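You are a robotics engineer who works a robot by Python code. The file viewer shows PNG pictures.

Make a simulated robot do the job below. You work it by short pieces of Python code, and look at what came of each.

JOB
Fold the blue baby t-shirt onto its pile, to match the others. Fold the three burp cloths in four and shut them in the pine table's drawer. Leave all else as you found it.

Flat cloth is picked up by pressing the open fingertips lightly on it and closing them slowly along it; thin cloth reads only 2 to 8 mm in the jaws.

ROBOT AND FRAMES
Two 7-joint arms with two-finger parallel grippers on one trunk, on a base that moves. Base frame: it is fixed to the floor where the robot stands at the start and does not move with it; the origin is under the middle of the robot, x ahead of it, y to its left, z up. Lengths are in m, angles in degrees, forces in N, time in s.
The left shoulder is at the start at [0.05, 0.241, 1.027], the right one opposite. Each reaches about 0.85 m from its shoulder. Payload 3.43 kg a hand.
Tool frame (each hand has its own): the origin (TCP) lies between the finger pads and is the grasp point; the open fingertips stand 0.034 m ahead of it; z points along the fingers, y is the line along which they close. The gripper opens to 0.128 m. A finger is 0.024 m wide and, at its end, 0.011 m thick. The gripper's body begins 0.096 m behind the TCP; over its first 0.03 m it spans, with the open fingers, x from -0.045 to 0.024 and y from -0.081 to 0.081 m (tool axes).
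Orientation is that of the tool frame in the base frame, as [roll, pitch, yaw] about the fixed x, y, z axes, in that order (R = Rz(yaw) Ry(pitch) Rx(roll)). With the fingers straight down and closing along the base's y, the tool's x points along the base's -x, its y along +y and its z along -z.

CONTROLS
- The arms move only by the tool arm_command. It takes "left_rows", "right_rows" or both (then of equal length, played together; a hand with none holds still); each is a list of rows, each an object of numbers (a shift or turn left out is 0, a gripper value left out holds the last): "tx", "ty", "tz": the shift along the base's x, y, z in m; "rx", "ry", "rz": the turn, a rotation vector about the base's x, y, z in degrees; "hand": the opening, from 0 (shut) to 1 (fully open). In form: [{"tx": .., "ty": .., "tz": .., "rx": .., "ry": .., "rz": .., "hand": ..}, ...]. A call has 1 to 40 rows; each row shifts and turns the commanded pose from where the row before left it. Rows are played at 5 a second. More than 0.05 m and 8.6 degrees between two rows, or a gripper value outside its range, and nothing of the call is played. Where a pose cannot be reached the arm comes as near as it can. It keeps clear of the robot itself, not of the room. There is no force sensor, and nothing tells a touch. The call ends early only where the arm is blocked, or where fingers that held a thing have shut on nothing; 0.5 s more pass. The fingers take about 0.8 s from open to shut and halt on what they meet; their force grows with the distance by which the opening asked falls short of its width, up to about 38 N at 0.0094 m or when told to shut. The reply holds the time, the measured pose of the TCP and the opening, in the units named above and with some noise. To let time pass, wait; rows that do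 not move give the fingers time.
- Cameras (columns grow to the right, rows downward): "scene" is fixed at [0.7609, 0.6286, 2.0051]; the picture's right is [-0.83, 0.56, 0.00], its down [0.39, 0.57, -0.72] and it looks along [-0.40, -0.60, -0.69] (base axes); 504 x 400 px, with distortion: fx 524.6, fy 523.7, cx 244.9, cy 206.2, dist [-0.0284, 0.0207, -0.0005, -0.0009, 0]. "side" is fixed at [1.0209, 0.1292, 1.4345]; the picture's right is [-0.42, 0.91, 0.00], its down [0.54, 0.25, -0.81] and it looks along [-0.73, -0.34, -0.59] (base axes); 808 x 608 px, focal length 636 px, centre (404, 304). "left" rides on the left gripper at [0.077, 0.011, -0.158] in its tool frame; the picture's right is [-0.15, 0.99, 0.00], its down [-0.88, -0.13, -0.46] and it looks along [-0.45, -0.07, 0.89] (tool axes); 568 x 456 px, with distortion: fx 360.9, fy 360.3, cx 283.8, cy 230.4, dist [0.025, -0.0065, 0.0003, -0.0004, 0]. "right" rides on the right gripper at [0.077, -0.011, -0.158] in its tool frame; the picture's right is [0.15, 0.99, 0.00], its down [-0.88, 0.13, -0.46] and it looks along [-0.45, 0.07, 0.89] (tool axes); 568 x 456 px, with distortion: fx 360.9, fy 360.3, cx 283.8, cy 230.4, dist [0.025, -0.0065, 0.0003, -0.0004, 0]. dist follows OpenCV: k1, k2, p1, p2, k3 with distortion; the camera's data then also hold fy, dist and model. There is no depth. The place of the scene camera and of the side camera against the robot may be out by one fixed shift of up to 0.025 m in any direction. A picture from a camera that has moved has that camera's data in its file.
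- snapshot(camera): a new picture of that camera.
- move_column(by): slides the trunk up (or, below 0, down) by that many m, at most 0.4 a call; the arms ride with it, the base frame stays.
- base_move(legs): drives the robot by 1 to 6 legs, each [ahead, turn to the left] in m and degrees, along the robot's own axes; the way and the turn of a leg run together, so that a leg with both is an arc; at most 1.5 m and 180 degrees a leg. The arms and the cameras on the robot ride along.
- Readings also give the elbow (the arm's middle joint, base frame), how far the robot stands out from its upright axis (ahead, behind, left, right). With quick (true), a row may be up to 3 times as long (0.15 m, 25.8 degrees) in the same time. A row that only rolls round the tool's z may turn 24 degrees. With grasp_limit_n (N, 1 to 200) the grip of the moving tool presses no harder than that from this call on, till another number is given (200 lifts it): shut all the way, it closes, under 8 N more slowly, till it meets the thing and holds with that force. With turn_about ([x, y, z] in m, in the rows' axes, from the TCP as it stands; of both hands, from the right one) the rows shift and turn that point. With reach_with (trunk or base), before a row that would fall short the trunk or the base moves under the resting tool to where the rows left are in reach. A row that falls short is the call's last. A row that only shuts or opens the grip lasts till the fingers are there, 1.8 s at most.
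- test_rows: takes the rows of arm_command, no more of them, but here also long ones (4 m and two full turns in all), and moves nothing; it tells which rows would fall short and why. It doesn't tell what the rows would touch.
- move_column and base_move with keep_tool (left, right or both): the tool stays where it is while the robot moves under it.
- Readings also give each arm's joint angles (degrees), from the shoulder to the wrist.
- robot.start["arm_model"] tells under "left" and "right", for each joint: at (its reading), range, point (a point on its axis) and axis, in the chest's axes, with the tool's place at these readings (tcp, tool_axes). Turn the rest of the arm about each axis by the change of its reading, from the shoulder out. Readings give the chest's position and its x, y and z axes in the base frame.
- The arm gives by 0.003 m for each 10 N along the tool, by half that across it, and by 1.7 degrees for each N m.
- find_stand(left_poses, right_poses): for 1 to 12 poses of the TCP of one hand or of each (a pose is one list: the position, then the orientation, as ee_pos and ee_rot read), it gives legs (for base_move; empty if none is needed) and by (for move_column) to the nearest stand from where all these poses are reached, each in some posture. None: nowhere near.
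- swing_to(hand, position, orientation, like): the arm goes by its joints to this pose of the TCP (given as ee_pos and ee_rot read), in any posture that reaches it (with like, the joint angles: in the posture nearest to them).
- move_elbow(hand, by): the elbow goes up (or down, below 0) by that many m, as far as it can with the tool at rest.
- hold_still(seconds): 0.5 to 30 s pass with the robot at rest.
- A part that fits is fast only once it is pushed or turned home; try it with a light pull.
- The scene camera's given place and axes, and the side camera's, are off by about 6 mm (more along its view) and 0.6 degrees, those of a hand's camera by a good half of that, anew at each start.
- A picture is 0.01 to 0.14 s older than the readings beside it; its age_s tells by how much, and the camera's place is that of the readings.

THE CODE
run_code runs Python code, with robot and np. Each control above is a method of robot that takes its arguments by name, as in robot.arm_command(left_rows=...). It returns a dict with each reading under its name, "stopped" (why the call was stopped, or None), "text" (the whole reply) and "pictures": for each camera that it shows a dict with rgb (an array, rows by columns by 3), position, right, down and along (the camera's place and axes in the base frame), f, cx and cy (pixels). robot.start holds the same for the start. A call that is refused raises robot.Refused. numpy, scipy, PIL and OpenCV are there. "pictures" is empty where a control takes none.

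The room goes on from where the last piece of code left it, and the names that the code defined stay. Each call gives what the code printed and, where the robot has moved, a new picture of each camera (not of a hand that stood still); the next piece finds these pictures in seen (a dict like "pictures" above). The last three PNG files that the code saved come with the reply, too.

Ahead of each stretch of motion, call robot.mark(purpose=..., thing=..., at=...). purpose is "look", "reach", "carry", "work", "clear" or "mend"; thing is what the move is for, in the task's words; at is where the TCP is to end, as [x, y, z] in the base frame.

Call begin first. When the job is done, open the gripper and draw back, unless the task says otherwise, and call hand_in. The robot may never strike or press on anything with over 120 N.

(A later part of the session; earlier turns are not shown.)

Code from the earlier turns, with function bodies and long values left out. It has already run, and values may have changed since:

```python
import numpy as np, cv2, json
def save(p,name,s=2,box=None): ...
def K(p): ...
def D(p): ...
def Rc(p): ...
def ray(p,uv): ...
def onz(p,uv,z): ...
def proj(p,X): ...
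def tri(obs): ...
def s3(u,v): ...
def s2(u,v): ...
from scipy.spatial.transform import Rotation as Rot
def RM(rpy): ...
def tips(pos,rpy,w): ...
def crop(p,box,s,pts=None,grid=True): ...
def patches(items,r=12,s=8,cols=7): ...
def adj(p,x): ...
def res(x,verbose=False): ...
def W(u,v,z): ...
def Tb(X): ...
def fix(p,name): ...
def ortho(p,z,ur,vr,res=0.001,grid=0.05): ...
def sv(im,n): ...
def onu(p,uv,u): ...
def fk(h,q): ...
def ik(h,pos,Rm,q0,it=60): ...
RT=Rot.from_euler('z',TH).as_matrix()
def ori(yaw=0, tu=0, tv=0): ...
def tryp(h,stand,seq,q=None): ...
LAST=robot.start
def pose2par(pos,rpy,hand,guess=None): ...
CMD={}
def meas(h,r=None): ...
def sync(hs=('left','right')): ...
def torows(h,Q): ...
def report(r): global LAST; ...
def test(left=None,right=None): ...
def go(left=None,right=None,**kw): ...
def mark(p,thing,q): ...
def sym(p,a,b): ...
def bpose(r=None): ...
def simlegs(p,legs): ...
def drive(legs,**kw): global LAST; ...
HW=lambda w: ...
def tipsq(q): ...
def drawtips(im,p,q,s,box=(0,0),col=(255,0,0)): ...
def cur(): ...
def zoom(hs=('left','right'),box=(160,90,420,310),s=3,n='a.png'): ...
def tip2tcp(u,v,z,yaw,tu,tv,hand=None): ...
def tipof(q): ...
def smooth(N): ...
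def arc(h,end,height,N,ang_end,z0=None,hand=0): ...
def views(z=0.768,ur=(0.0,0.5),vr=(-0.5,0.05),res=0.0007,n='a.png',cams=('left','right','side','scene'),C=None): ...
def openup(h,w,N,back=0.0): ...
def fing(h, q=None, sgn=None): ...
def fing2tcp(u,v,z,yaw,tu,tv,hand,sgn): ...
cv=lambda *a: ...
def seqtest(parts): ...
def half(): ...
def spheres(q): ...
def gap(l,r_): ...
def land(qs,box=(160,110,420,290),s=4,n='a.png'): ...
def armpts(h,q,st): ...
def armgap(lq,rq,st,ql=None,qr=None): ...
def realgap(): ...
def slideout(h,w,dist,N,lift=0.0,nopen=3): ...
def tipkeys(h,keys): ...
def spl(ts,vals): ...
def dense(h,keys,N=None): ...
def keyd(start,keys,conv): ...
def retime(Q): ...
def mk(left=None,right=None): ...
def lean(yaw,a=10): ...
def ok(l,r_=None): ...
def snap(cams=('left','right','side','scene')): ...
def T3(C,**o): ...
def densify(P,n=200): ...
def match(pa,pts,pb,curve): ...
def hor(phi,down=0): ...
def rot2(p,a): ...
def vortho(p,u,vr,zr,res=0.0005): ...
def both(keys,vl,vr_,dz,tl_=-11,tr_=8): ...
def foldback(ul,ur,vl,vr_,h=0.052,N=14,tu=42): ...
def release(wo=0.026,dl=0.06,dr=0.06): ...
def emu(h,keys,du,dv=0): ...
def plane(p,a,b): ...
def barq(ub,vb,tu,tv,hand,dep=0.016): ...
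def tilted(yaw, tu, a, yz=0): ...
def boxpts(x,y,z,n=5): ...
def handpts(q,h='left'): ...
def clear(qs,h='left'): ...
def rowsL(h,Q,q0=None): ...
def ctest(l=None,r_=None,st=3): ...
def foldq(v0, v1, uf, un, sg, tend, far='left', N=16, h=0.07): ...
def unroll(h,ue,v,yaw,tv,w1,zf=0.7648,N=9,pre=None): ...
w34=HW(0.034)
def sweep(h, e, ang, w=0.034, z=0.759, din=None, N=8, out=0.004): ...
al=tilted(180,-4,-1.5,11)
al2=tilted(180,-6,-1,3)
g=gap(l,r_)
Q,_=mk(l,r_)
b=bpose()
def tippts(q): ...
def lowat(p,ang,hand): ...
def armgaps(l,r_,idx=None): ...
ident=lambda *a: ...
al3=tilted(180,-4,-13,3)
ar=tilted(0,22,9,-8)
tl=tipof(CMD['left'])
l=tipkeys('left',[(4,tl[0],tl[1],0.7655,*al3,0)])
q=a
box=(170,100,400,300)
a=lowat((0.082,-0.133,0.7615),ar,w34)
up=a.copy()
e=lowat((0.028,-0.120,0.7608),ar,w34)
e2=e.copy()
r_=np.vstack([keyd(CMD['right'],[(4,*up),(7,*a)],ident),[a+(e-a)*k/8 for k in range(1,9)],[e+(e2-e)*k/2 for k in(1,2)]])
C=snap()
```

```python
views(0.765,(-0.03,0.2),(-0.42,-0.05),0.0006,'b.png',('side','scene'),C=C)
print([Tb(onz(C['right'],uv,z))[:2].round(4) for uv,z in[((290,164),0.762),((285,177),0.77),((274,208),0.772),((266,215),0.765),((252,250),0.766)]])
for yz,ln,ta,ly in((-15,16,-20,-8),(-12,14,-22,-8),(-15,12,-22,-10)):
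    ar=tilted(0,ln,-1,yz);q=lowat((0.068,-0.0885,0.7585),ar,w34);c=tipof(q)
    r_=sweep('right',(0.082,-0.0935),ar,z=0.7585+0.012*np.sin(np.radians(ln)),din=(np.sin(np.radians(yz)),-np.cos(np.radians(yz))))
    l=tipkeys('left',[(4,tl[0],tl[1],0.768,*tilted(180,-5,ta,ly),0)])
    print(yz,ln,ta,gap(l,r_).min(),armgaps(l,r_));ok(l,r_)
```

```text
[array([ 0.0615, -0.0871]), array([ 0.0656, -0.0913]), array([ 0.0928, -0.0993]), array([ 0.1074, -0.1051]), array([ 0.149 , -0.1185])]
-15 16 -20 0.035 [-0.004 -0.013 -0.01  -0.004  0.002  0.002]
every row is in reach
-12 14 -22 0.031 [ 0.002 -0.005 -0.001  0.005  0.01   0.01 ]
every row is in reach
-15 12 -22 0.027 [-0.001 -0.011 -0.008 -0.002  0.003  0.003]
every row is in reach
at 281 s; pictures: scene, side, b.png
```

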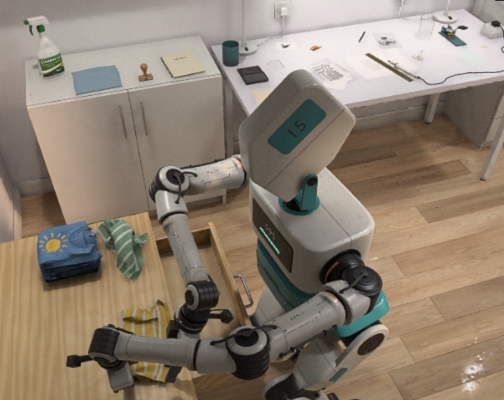

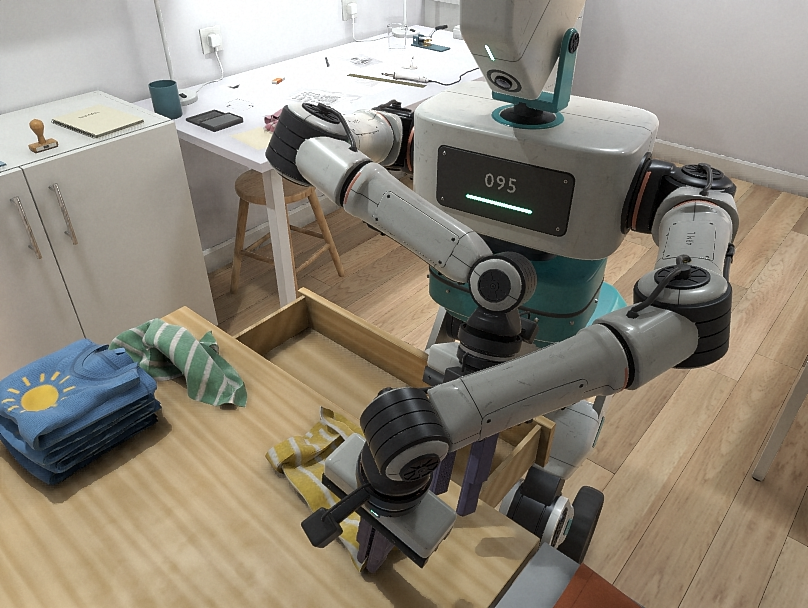

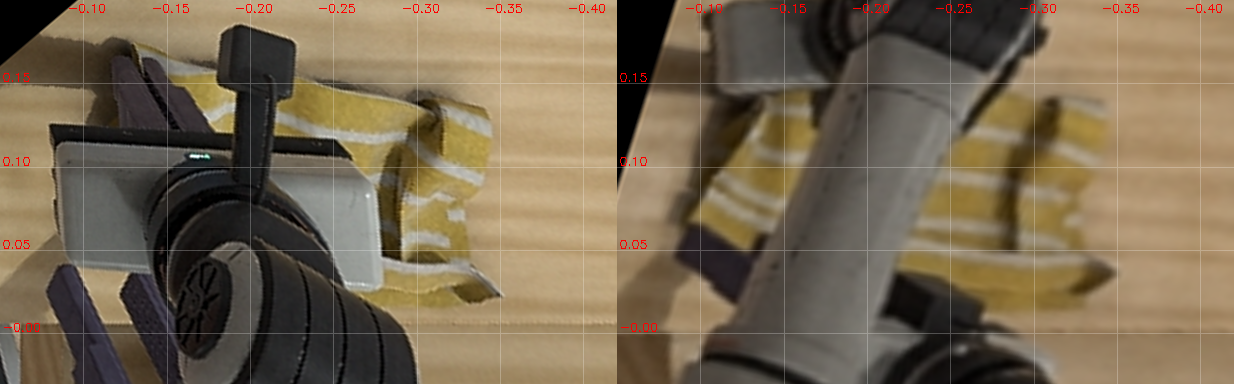

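```python
yz,ln=-13,14
ar=tilted(0,ln,-1,yz)
r_=sweep('right',(0.080,-0.093),ar,w=0.036,z=0.7582+0.012*np.sin(np.radians(ln)),din=(np.sin(np.radians(yz)),-np.cos(np.radians(yz))),out=0.006)
l=tipkeys('left',[(4,tl[0],tl[1],0.768,*tilted(180,-5,-23,-8),0)])
r_=np.vstack([CMD['right'],r_])
g=armgaps(l,r_);print(g)
if g.min()>-0.008 and ok(l,r_):
    mark('reach','yellow burp cloth',r_[-1]);go(l,r_);print(realgap())
C=snap();sv(crop(C['right'],(160,80,420,300),4),'a.png')
```

```text
[ 0.01  -0.005 -0.003  0.003  0.009  0.011]
every row is in reach
t 284.3 stopped None
left uvz [ 0.156  -0.1174  0.7989] ang [171.   -8.5 -22. ] w 0.0031 d [-0.8 -0.1 -0.3] q [91.3, 8.9, -98.3, 35.9, -59.2, 88.2, 6.9]
right uvz [ 0.0663 -0.1158  0.7986] ang [-12.9  13.6  -3.7] w 0.0035 d [0.5 2.1 4.5] q [103.1, -11.1, -108.3, 66.5, -83.6, 79.0, -81.4]
base [-0.4142 -0.2893] 9.6 chest z 1.0277
0.011118859216113587
at 284 s; pictures: scene, right, left, side, a.png
```

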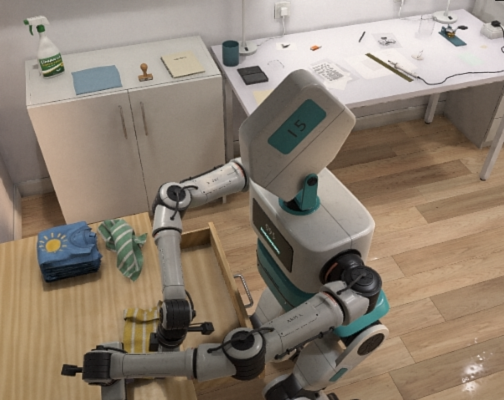

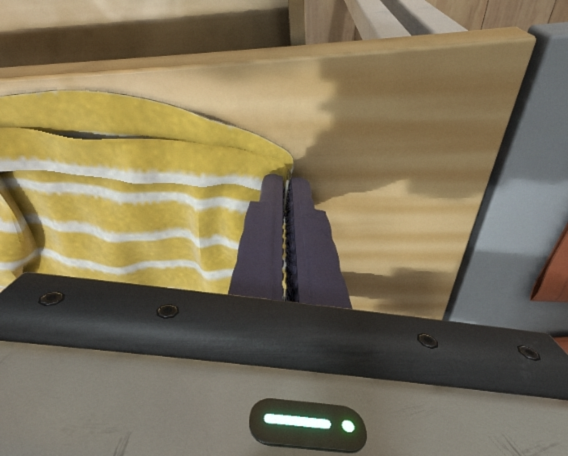

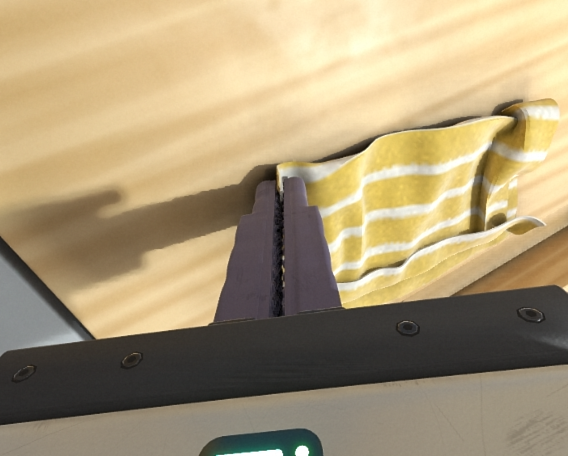

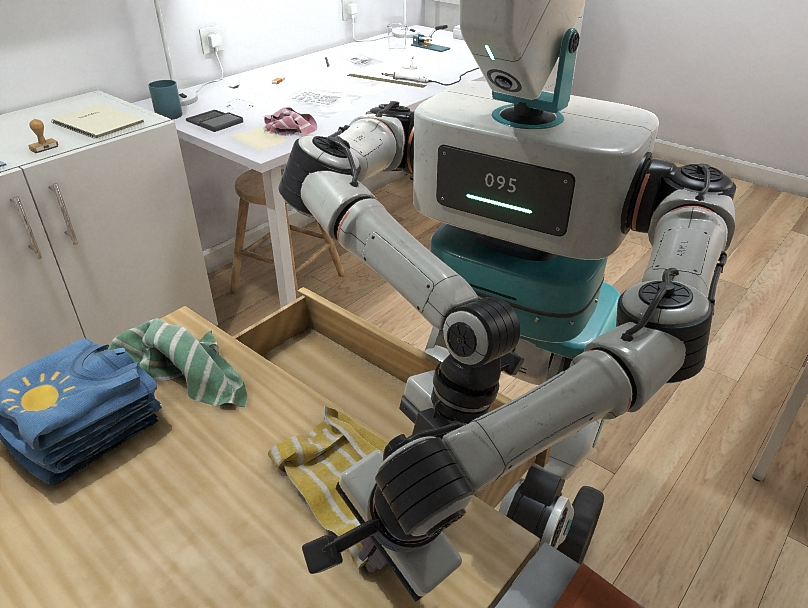

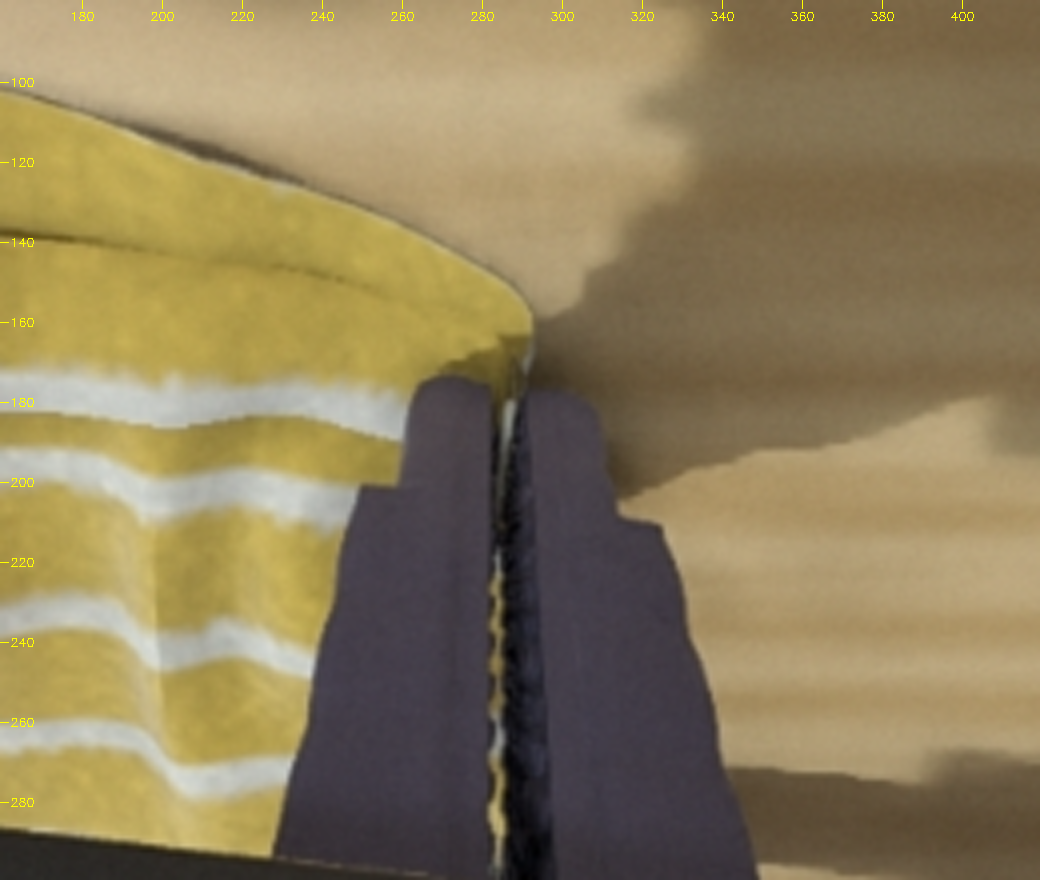

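```python
l=tipkeys('left',[(3,0.149,-0.137,0.795,*tilted(180,-5,-21,-6),0),(6,0.143,-0.165,0.823,*tilted(180,-5,-19,-3),0),(9,0.136,-0.205,0.835,*tilted(180,-4,-16,0),0)])
r_=tipkeys('right',[(3,0.068,-0.128,0.793,*tilted(0,13,2,-10),0),(6,0.058,-0.160,0.823,*tilted(0,11,6,-5),0),(9,0.047,-0.203,0.835,*tilted(0,10,10,0),0)])
print(armgaps(l,r_),gap(l,r_).min());ok(l,r_)
b=bpose()
for hd in(0,-8,-14,-18):
    print(hd);armgap([l[-1],tip2tcp(0.13,-0.265,0.822,*tilted(180,-3,6),0),tip2tcp(0.125,-0.305,0.782,*tilted(180,-2,22),0)],[r_[-1],tip2tcp(0.04,-0.265,0.822,*tilted(0,10,22),0),tip2tcp(0.036,-0.305,0.782,*tilted(0,10,32),0)],(b[0],b[1],hd,1.027))
```

```text
[0.025 0.038 0.043 0.043] 0.04
every row is in reach
0
gap 0.043 L [ 103.   24. -100.   67.  -63.   83.   41.] 0.000 R [107.   6. -98.  88. -81.  74. -97.] 0.000
gap 0.032 L [ 104.   -1. -106.   51.  -70.   93.   50.] 0.000 R [102.  27. -96. 107. -86.  63. -98.] 0.000
gap 0.026 L [  93.  -21. -106.   17.  -87.  104.   42.] 0.066 R [  91.   42.  -95.  114.  -91.   52. -105.] 0.000
-8
gap 0.043 L [ 104.   38. -101.   79.  -65.   81.   47.] 0.000 R [ 106.   -4.  -96.   79.  -80.   74. -104.] 0.000
gap 0.032 L [ 106.   13. -106.   66.  -71.   92.   58.] 0.000 R [ 100.   17.  -94.   98.  -84.   64. -104.] 0.000
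gap 0.026 L [  99.   -9. -111.   43.  -77.  101.   57.] 0.000 R [  90.   31.  -93.  106.  -88.   53. -111.] 0.000
-14
gap 0.043 L [ 106.   48. -101.   87.  -66.   81.   50.] 0.000 R [ 105.  -12.  -94.   72.  -80.   75. -109.] 0.000
gap 0.032 L [ 107.   23. -106.   75.  -72.   92.   63.] 0.000 R [  99.    9.  -93.   92.  -83.   64. -109.] 0.000
gap 0.026 L [ 102.    2. -112.   56.  -76.  100.   64.] 0.000 R [  89.   23.  -92.  100.  -86.   55. -116.] 0.000
-18
gap 0.043 L [ 107.   55. -102.   91.  -68.   82.   52.] 0.000 R [ 105.  -17.  -93.   67.  -79.   75. -112.] 0.000
gap 0.032 L [ 108.   30. -106.   80.  -73.   92.   66.] 0.000 R [  98.    4.  -92.   88.  -82.   65. -112.] 0.000
gap 0.026 L [ 103.    9. -112.   64.  -76.   99.   68.] 0.000 R [  88.   17.  -91.   96.  -85.   56. -119.] 0.000
at 284 s; pictures: scene, side
```

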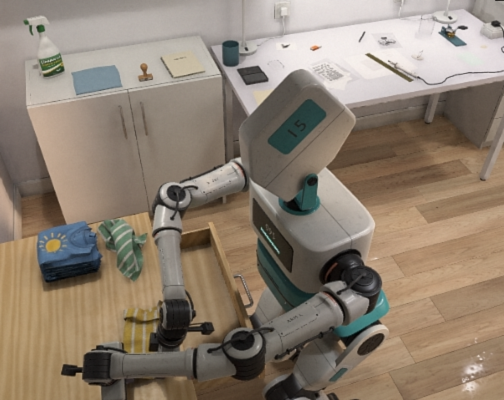

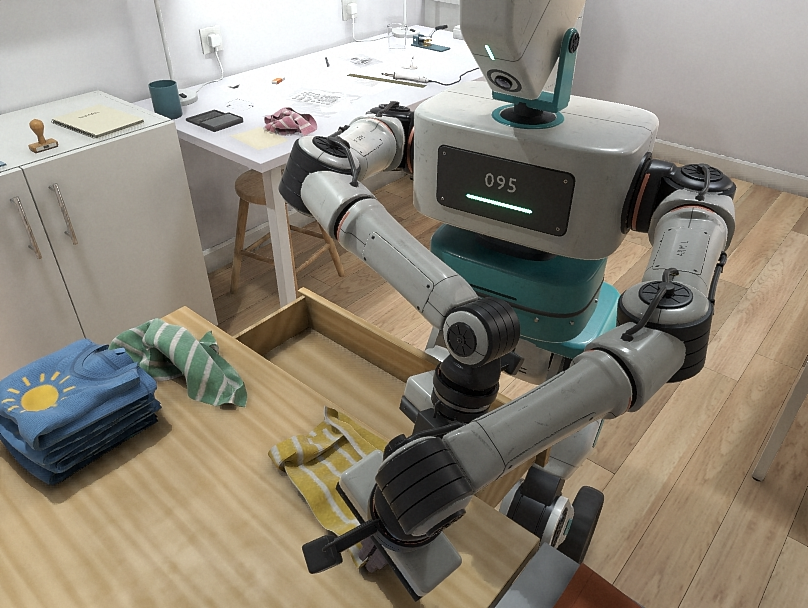

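```python
mark('work','yellow burp cloth',tip2tcp(0.125,-0.305,0.782,180,-2,22))
go(l,r_)
if LAST['left_width']>0.0015 and LAST['right_width']>0.0015:
    drive([[0,-19.5]],keep_tool='both');print(realgap())
C=snap();sv(crop(C['side'],(240,370,460,590),4),'a.png');views(0.765,(-0.03,0.2),(-0.40,-0.12),0.0005,'b.png',('right','left'),C=C)
```

```text
t 286.6 stopped None
left uvz [ 0.1366 -0.196   0.8669] ang [179.5  -4.4 -15.8] w 0.0031 d [-1.8 -0.4 -0.7] q [102.2, 5.7, -101.5, 50.9, -58.6, 84.6, 33.1]
right uvz [ 0.0418 -0.2089  0.8687] ang [-0.8 10.4 10. ] w 0.0033 d [ 0.7 -0.1  0.7] q [110.8, 18.5, -101.3, 100.1, -81.7, 72.3, -89.0]
base [-0.4142 -0.2893] 9.6 chest z 1.027
t 290.1 stopped None
left uvz [ 0.1365 -0.196   0.8667] ang [179.3  -4.4 -16.2] w 0.0031 d [0. 0. 0.] q [107.1, 40.6, -104.5, 82.6, -62.9, 79.2, 47.7]
right uvz [ 0.0422 -0.2095  0.8685] ang [-0.8 10.4 10.1] w 0.0033 d [0. 0. 0.] q [106.5, -5.8, -95.9, 78.8, -79.7, 73.5, -104.5]
base [-0.4113 -0.2885] -10.0 chest z 1.027
0.04195100838581868
at 290 s; pictures: scene, right, left, side, a.png, b.png
```

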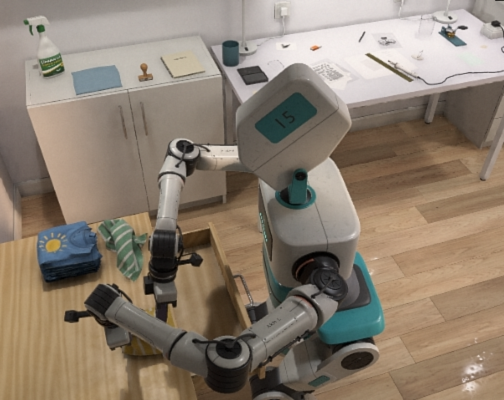

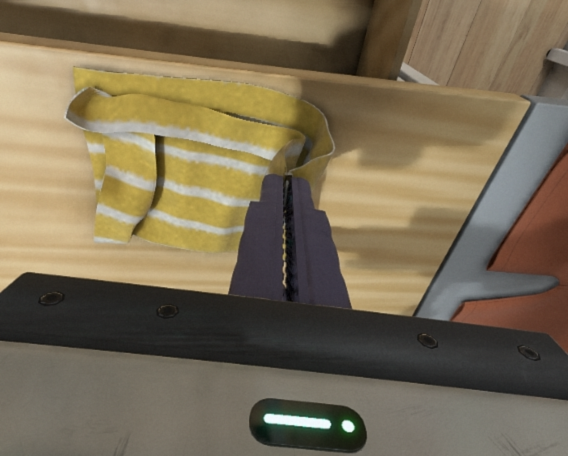

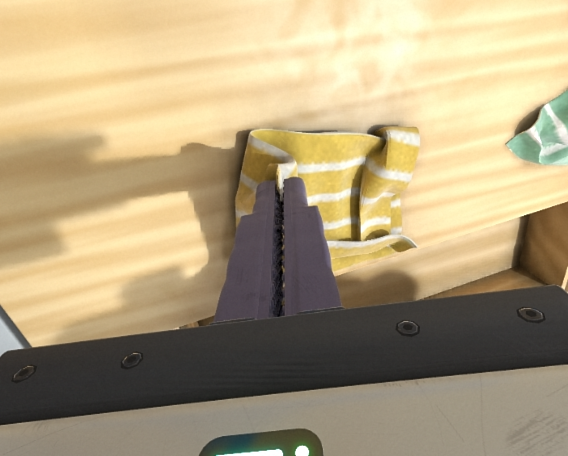

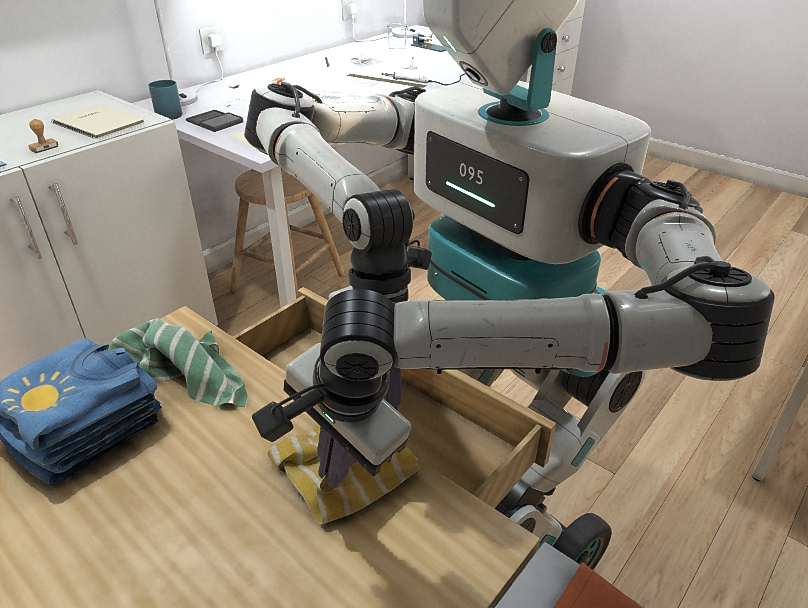

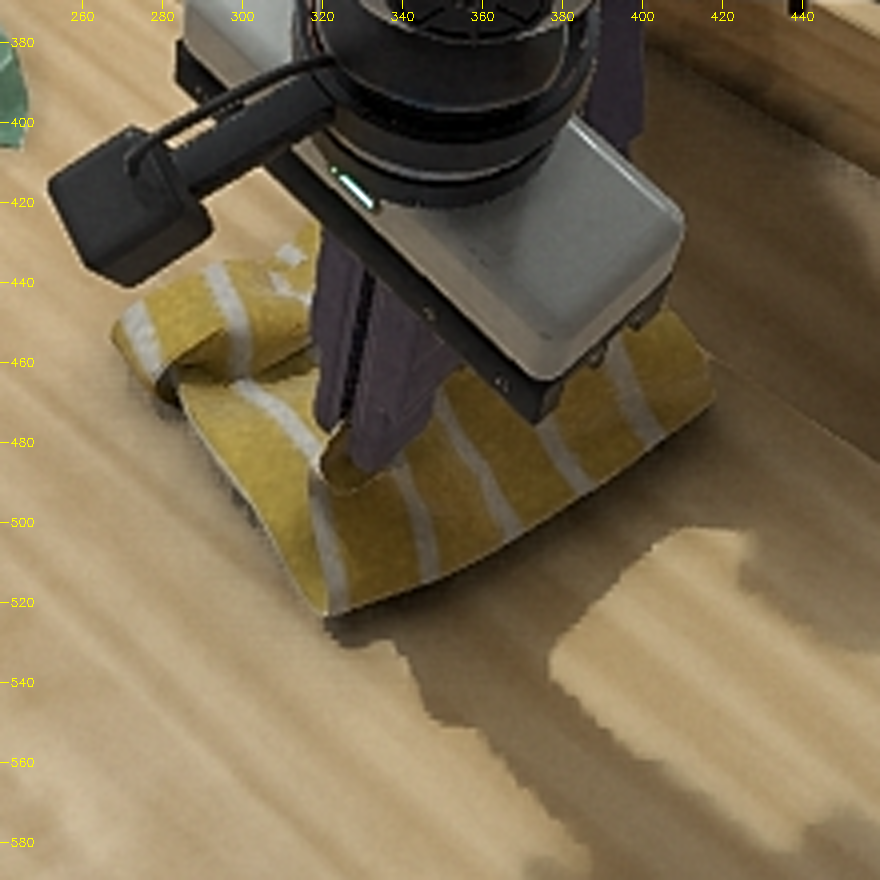

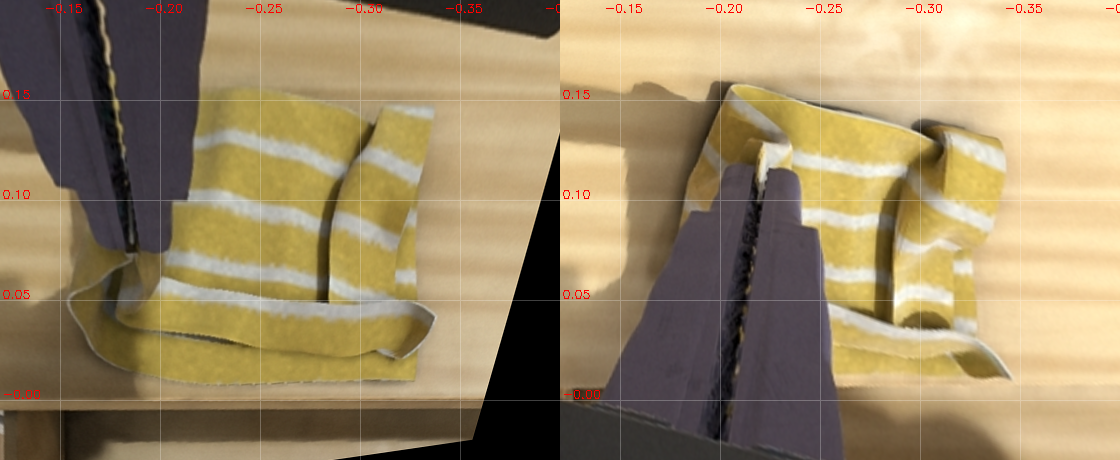

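```python
l=tipkeys('left',[(4,0.131,-0.255,0.83,*tilted(180,-3,2),0),(8,0.126,-0.30,0.808,*tilted(180,-2,16),0),(11,0.124,-0.318,0.787,*tilted(180,-2,22),0)])
r_=tipkeys('right',[(4,0.041,-0.252,0.83,*tilted(0,10,20),0),(8,0.036,-0.295,0.806,*tilted(0,10,28),0),(11,0.034,-0.311,0.782,*tilted(0,10,32),0)])
g=armgaps(l,r_);print(g)
if g.min()>0.005 and ok(l,r_): go(l,r_)
C=snap();sv(crop(C['side'],(240,370,420,540),5),'a.png');views(0.77,(-0.03,0.2),(-0.40,-0.15),0.0005,'b.png',C=C)
```

```text
[0.037 0.03  0.027 0.027 0.027]
every row is in reach
t 292.6 stopped None
left uvz [ 0.1234 -0.332   0.8191] ang [180.5  -2.3  22.1] w 0.0031 d [-1.8 -1.3  0.6] q [101.7, -9.8, -115.8, 43.7, -71.2, 100.1, 58.6]
right uvz [ 0.0299 -0.3299  0.8116] ang [-3.2 11.2 31.7] w 0.0033 d [ 1.9 -1.2  1.2] q [91.6, 30.5, -95.4, 106.3, -86.6, 51.8, -112.1]
base [-0.4113 -0.2885] -10.0 chest z 1.027
at 293 s; pictures: scene, right, left, side, a.png, b.png
```

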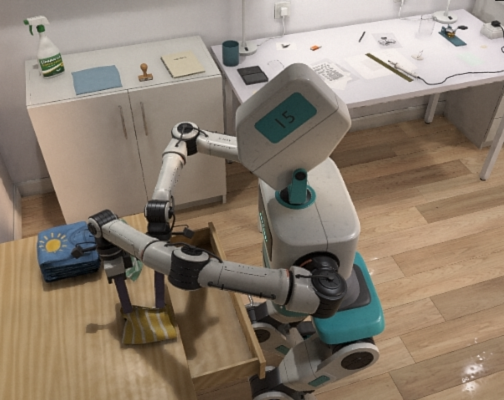

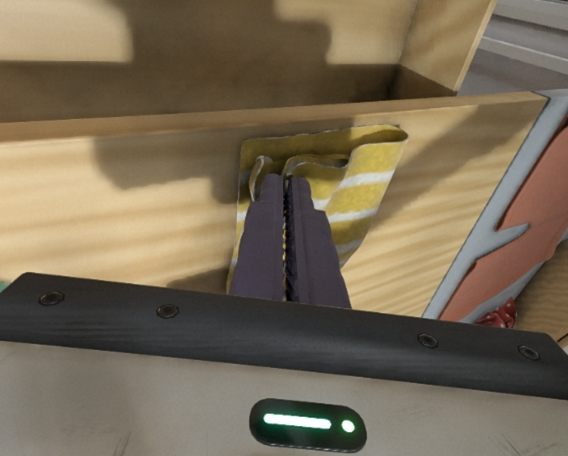

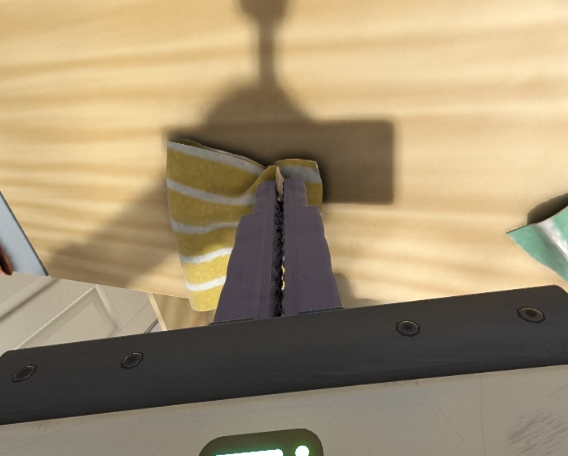

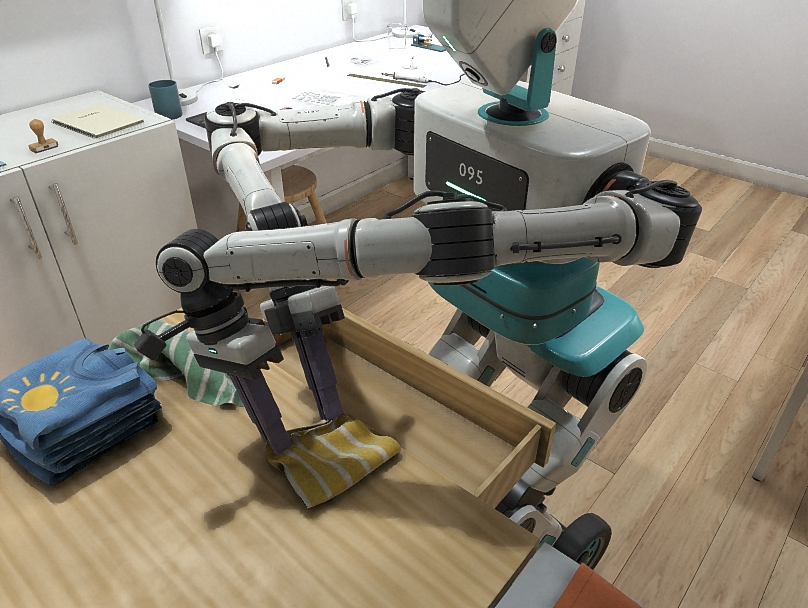

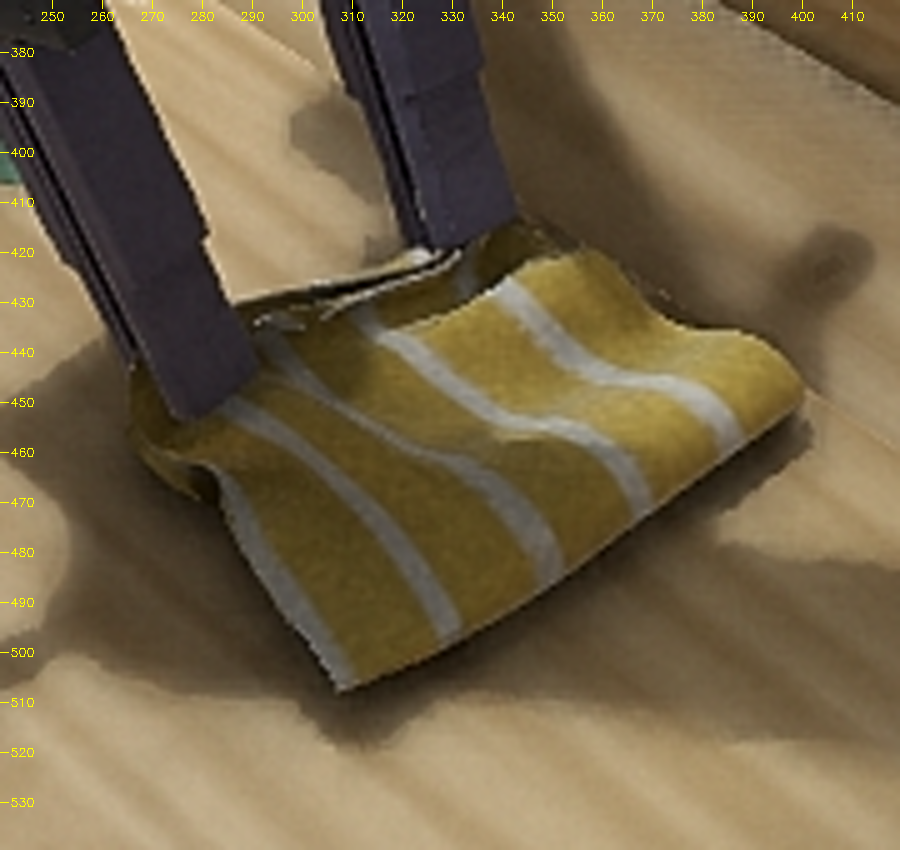

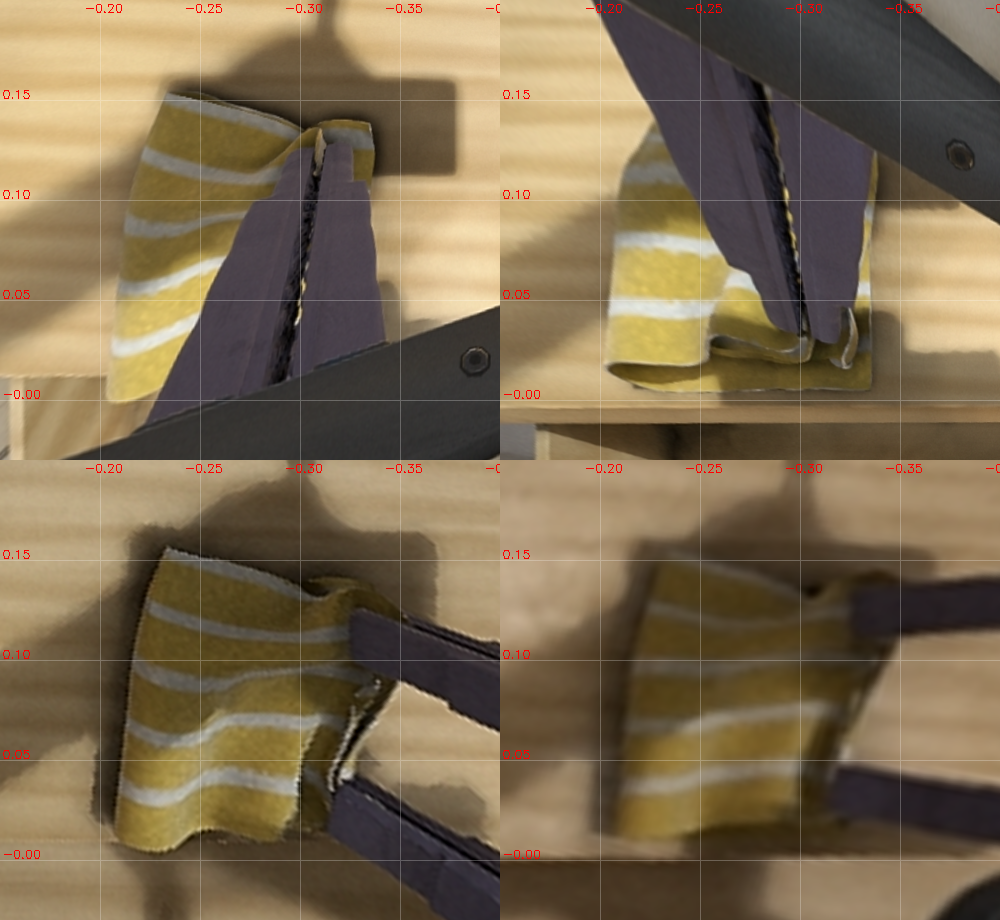

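```python
def outv(h,ang0,ang1,z1,d=0.05,wo=0.02,pre=0.0):
    q0=CMD[h].copy();o=[]
    if pre: CMD[h]=q0+np.r_[0,-pre,0,0,0,0,0];o=[CMD[h].copy()]
    o+=list(openup(h,wo,3));CMD[h]=q0
    t=tipof(o[-1]);s_=np.r_[t,o[-1][3:]];w=HW(wo);am=(np.array(ang0)+np.array(ang1))/2
    q=keyd(s_,[(1,*s_),(4,t[0],t[1]-0.022,t[2]+0.001,*am,w),(8,t[0],t[1]-d,z1,*ang1,w),(11,t[0],t[1]-d-0.006,z1+0.04,*ang1,w)],tip2tcp)
    return np.vstack([o,q])
l=outv('left',tilted(180,-2,22),tilted(180,0,4),0.792,0.042,pre=0.001);r_=outv('right',tilted(0,10,32),tilted(0,10,16),0.787,0.05,pre=0.006)
g=armgaps(l,r_);print(g)
if g.min()>0.005 and ok(l,r_):
    mark('clear','yellow burp cloth',l[-1]);go(l,r_)
C=snap();sv(crop(C['side'],(240,370,420,540),5),'a.png');views(0.77,(-0.03,0.2),(-0.40,-0.15),0.0005,'b.png',C=C)
```

```text
[0.027 0.027 0.024 0.023 0.023 0.023]
every row is in reach
t 296.2 stopped None
left uvz [ 0.1236 -0.3616  0.866 ] ang [180.    0.1   4.1] w 0.0198 d [-0.4 -0.1  0.1] q [107.1, 1.4, -107.2, 58.3, -68.6, 89.0, 63.2]
right uvz [ 0.0282 -0.3752  0.8595] ang [-1.5 10.1 15.7] w 0.02 d [ 0.1 -0.1  0.3] q [102.5, 27.9, -95.5, 104.7, -82.4, 69.2, -111.6]
base [-0.4113 -0.2885] -10.0 chest z 1.0322
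at 296 s; pictures: scene, right, left, side, a.png, b.png
```

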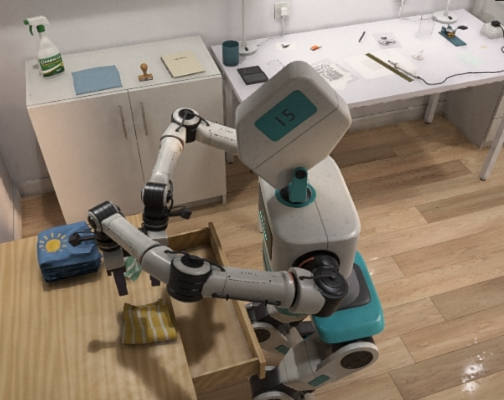

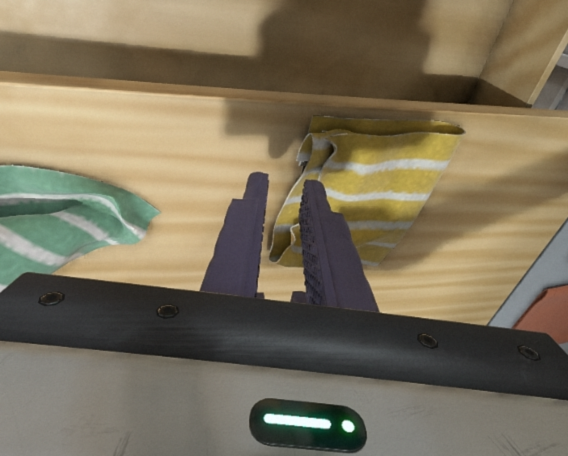

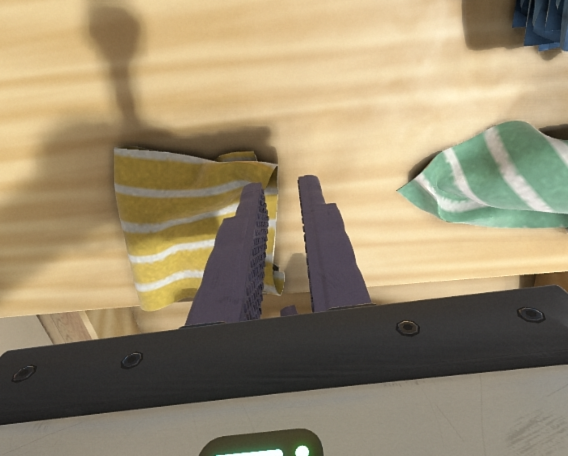

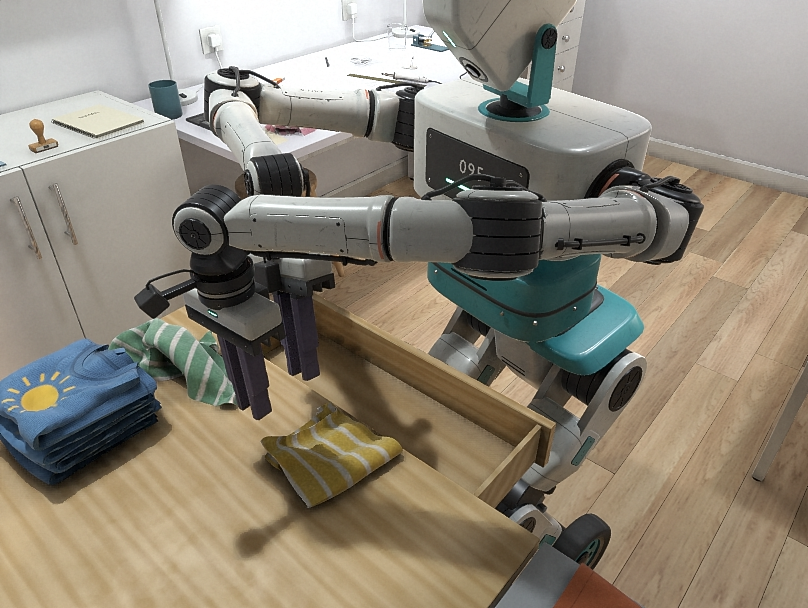

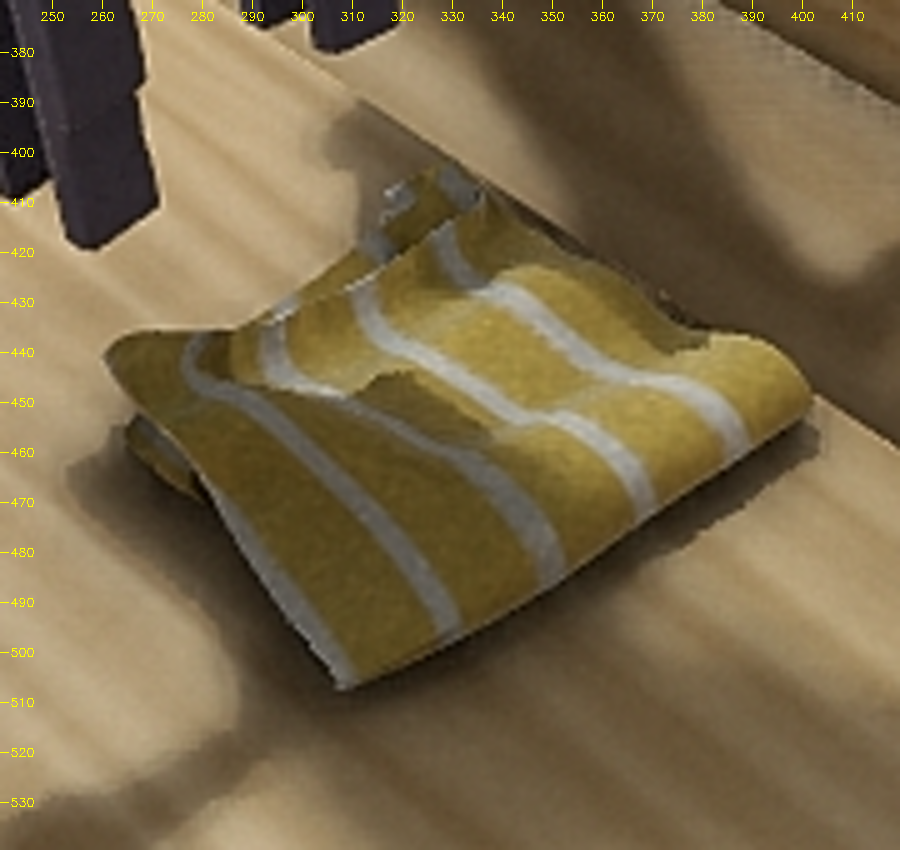

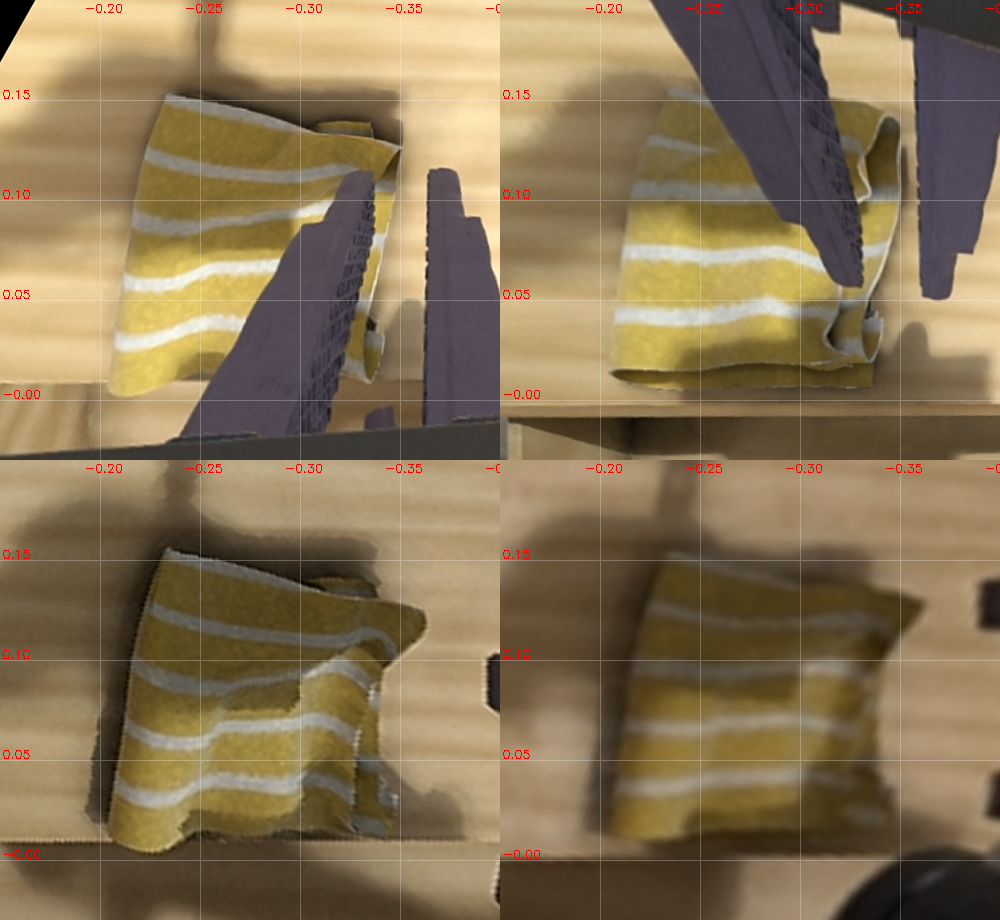

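```python
w42=HW(0.042);al=tilted(180,0,-3,-10)
l=tipkeys('left',[(5,0.10,-0.29,0.835,176,0,0,HW(0.034)),(9,0.078,-0.229,0.805,*al,w42)])
r_=tipkeys('right',[(4,0.04,-0.415,0.83,0,7,8,HW(0.026)),(9,0.078,-0.462,0.805,0,4,0,w34)])
g=armgaps(l,r_);print(g,clear(r_,'right'))
if g.min()>0.005 and ok(l,r_):
    mark('reach','yellow burp cloth',l[-1]);go(l,r_)
C=snap();box=(120,60,460,300)
q=tip2tcp(0.077,-0.229,0.762,*al,w42)
sv(drawtips(crop(C['left'],box,3),C['left'],q,3,box),'a.png');sv(crop(C['right'],box,3),'b.png')
```

```text
[0.02  0.006 0.058 0.072] {'table': (0.044, 8), 'front': (0.223, 0), 'wl': (0.265, 0), 'wr': (0.156, 8), 'floor': (0.142, 8), 'pile': (0.07, 8)}
every row is in reach
t 299.0 stopped None
left uvz [ 0.0782 -0.2281  0.8389] ang [169.8  -0.7  -2.8] w 0.0407 d [-0.1 -0.9 -0.1] q [108.8, 34.1, -107.4, 97.0, -73.6, 79.4, 58.8]
right uvz [ 0.0753 -0.4613  0.8396] ang [ 0.   3.9 -0.2] w 0.033 d [-0.3  0.7  0.7] q [102.8, 23.6, -100.2, 87.1, -81.2, 83.5, -127.4]
base [-0.4113 -0.2885] -10.0 chest z 1.0322
at 299 s; pictures: scene, right, left, side, a.png, b.png
```

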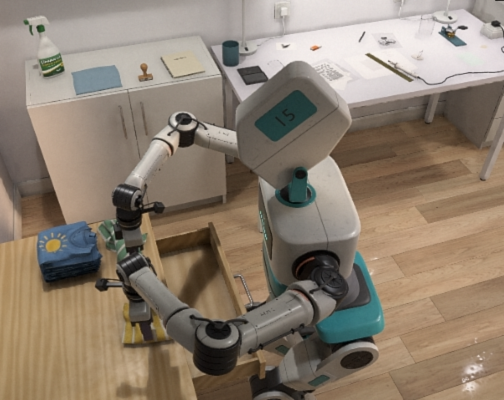

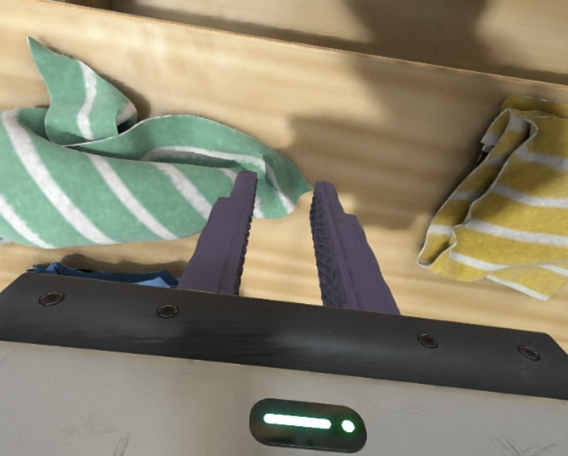

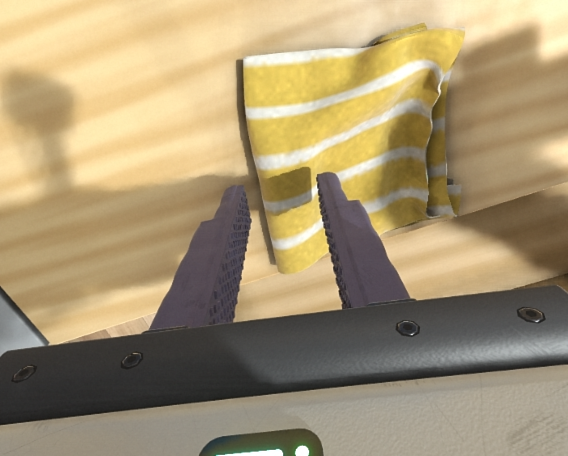

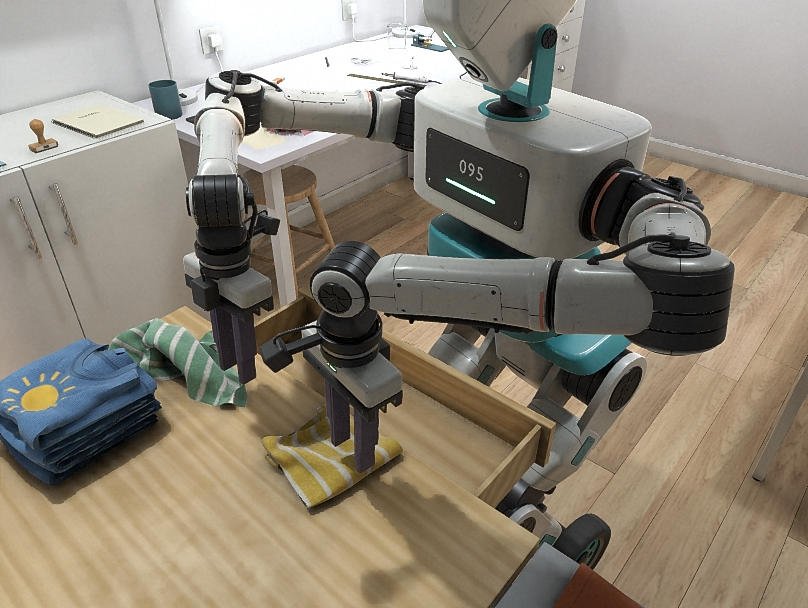

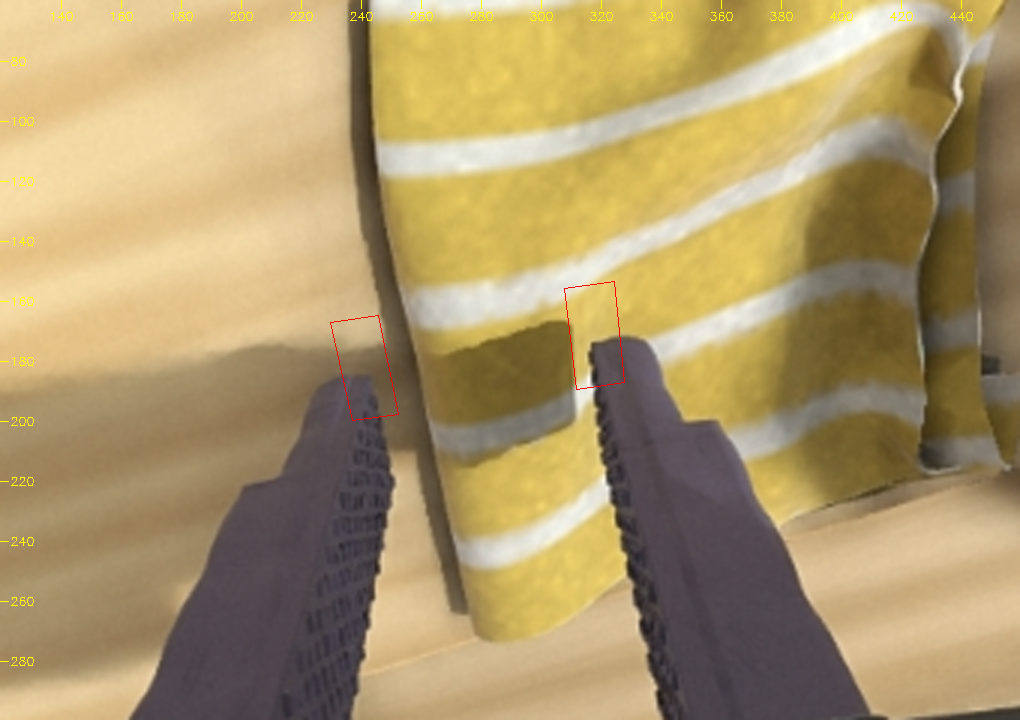

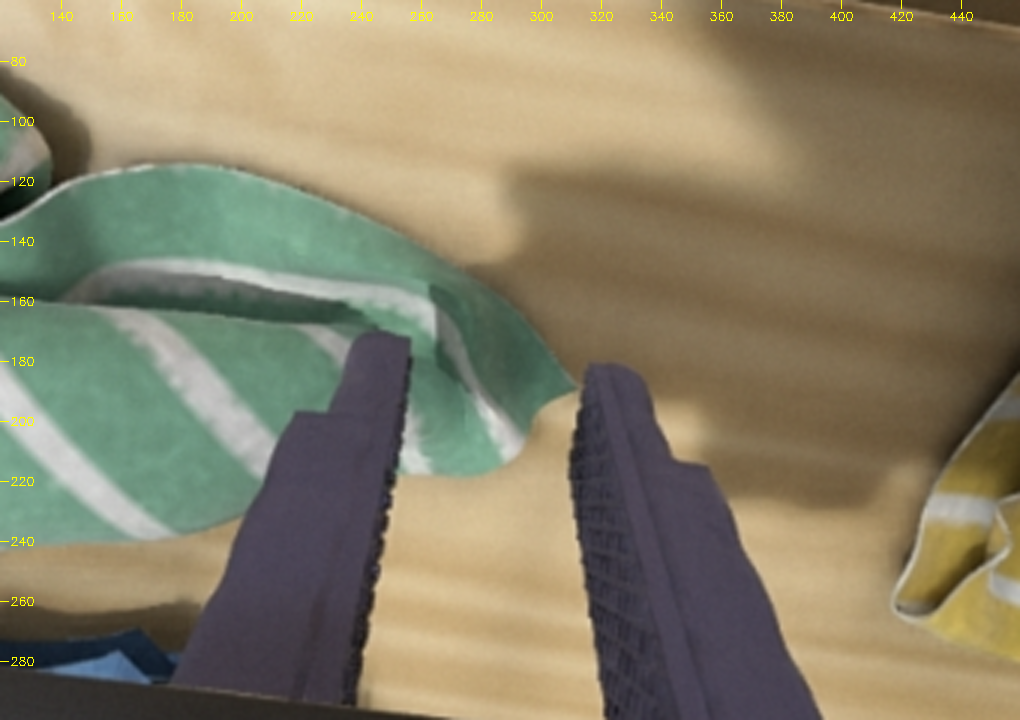

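```python
print(T3(C,right=(313,188),side=(245,406)),Tb(onz(C['right'],(313,188),0.763)))
gc=Tb(onz(C['right'],(313,188),0.763))[:2]
ar=tilted(0,3,0,-12)
q=tip2tcp(gc[0]-0.004,gc[1]-0.0165,0.761,*ar,HW(0.03));box=(180,100,400,280)
sv(drawtips(crop(C['right'],box,4),C['right'],q,4,box),'a.png');sv(crop(C['side'],(170,330,280,430),8),'b.png')
```

```text
(array([ 0.0907, -0.439 ,  0.7594]), [0.0001, 0.0001]) [ 0.089  -0.4394  0.763 ]
at 299 s; pictures: a.png, b.png
```

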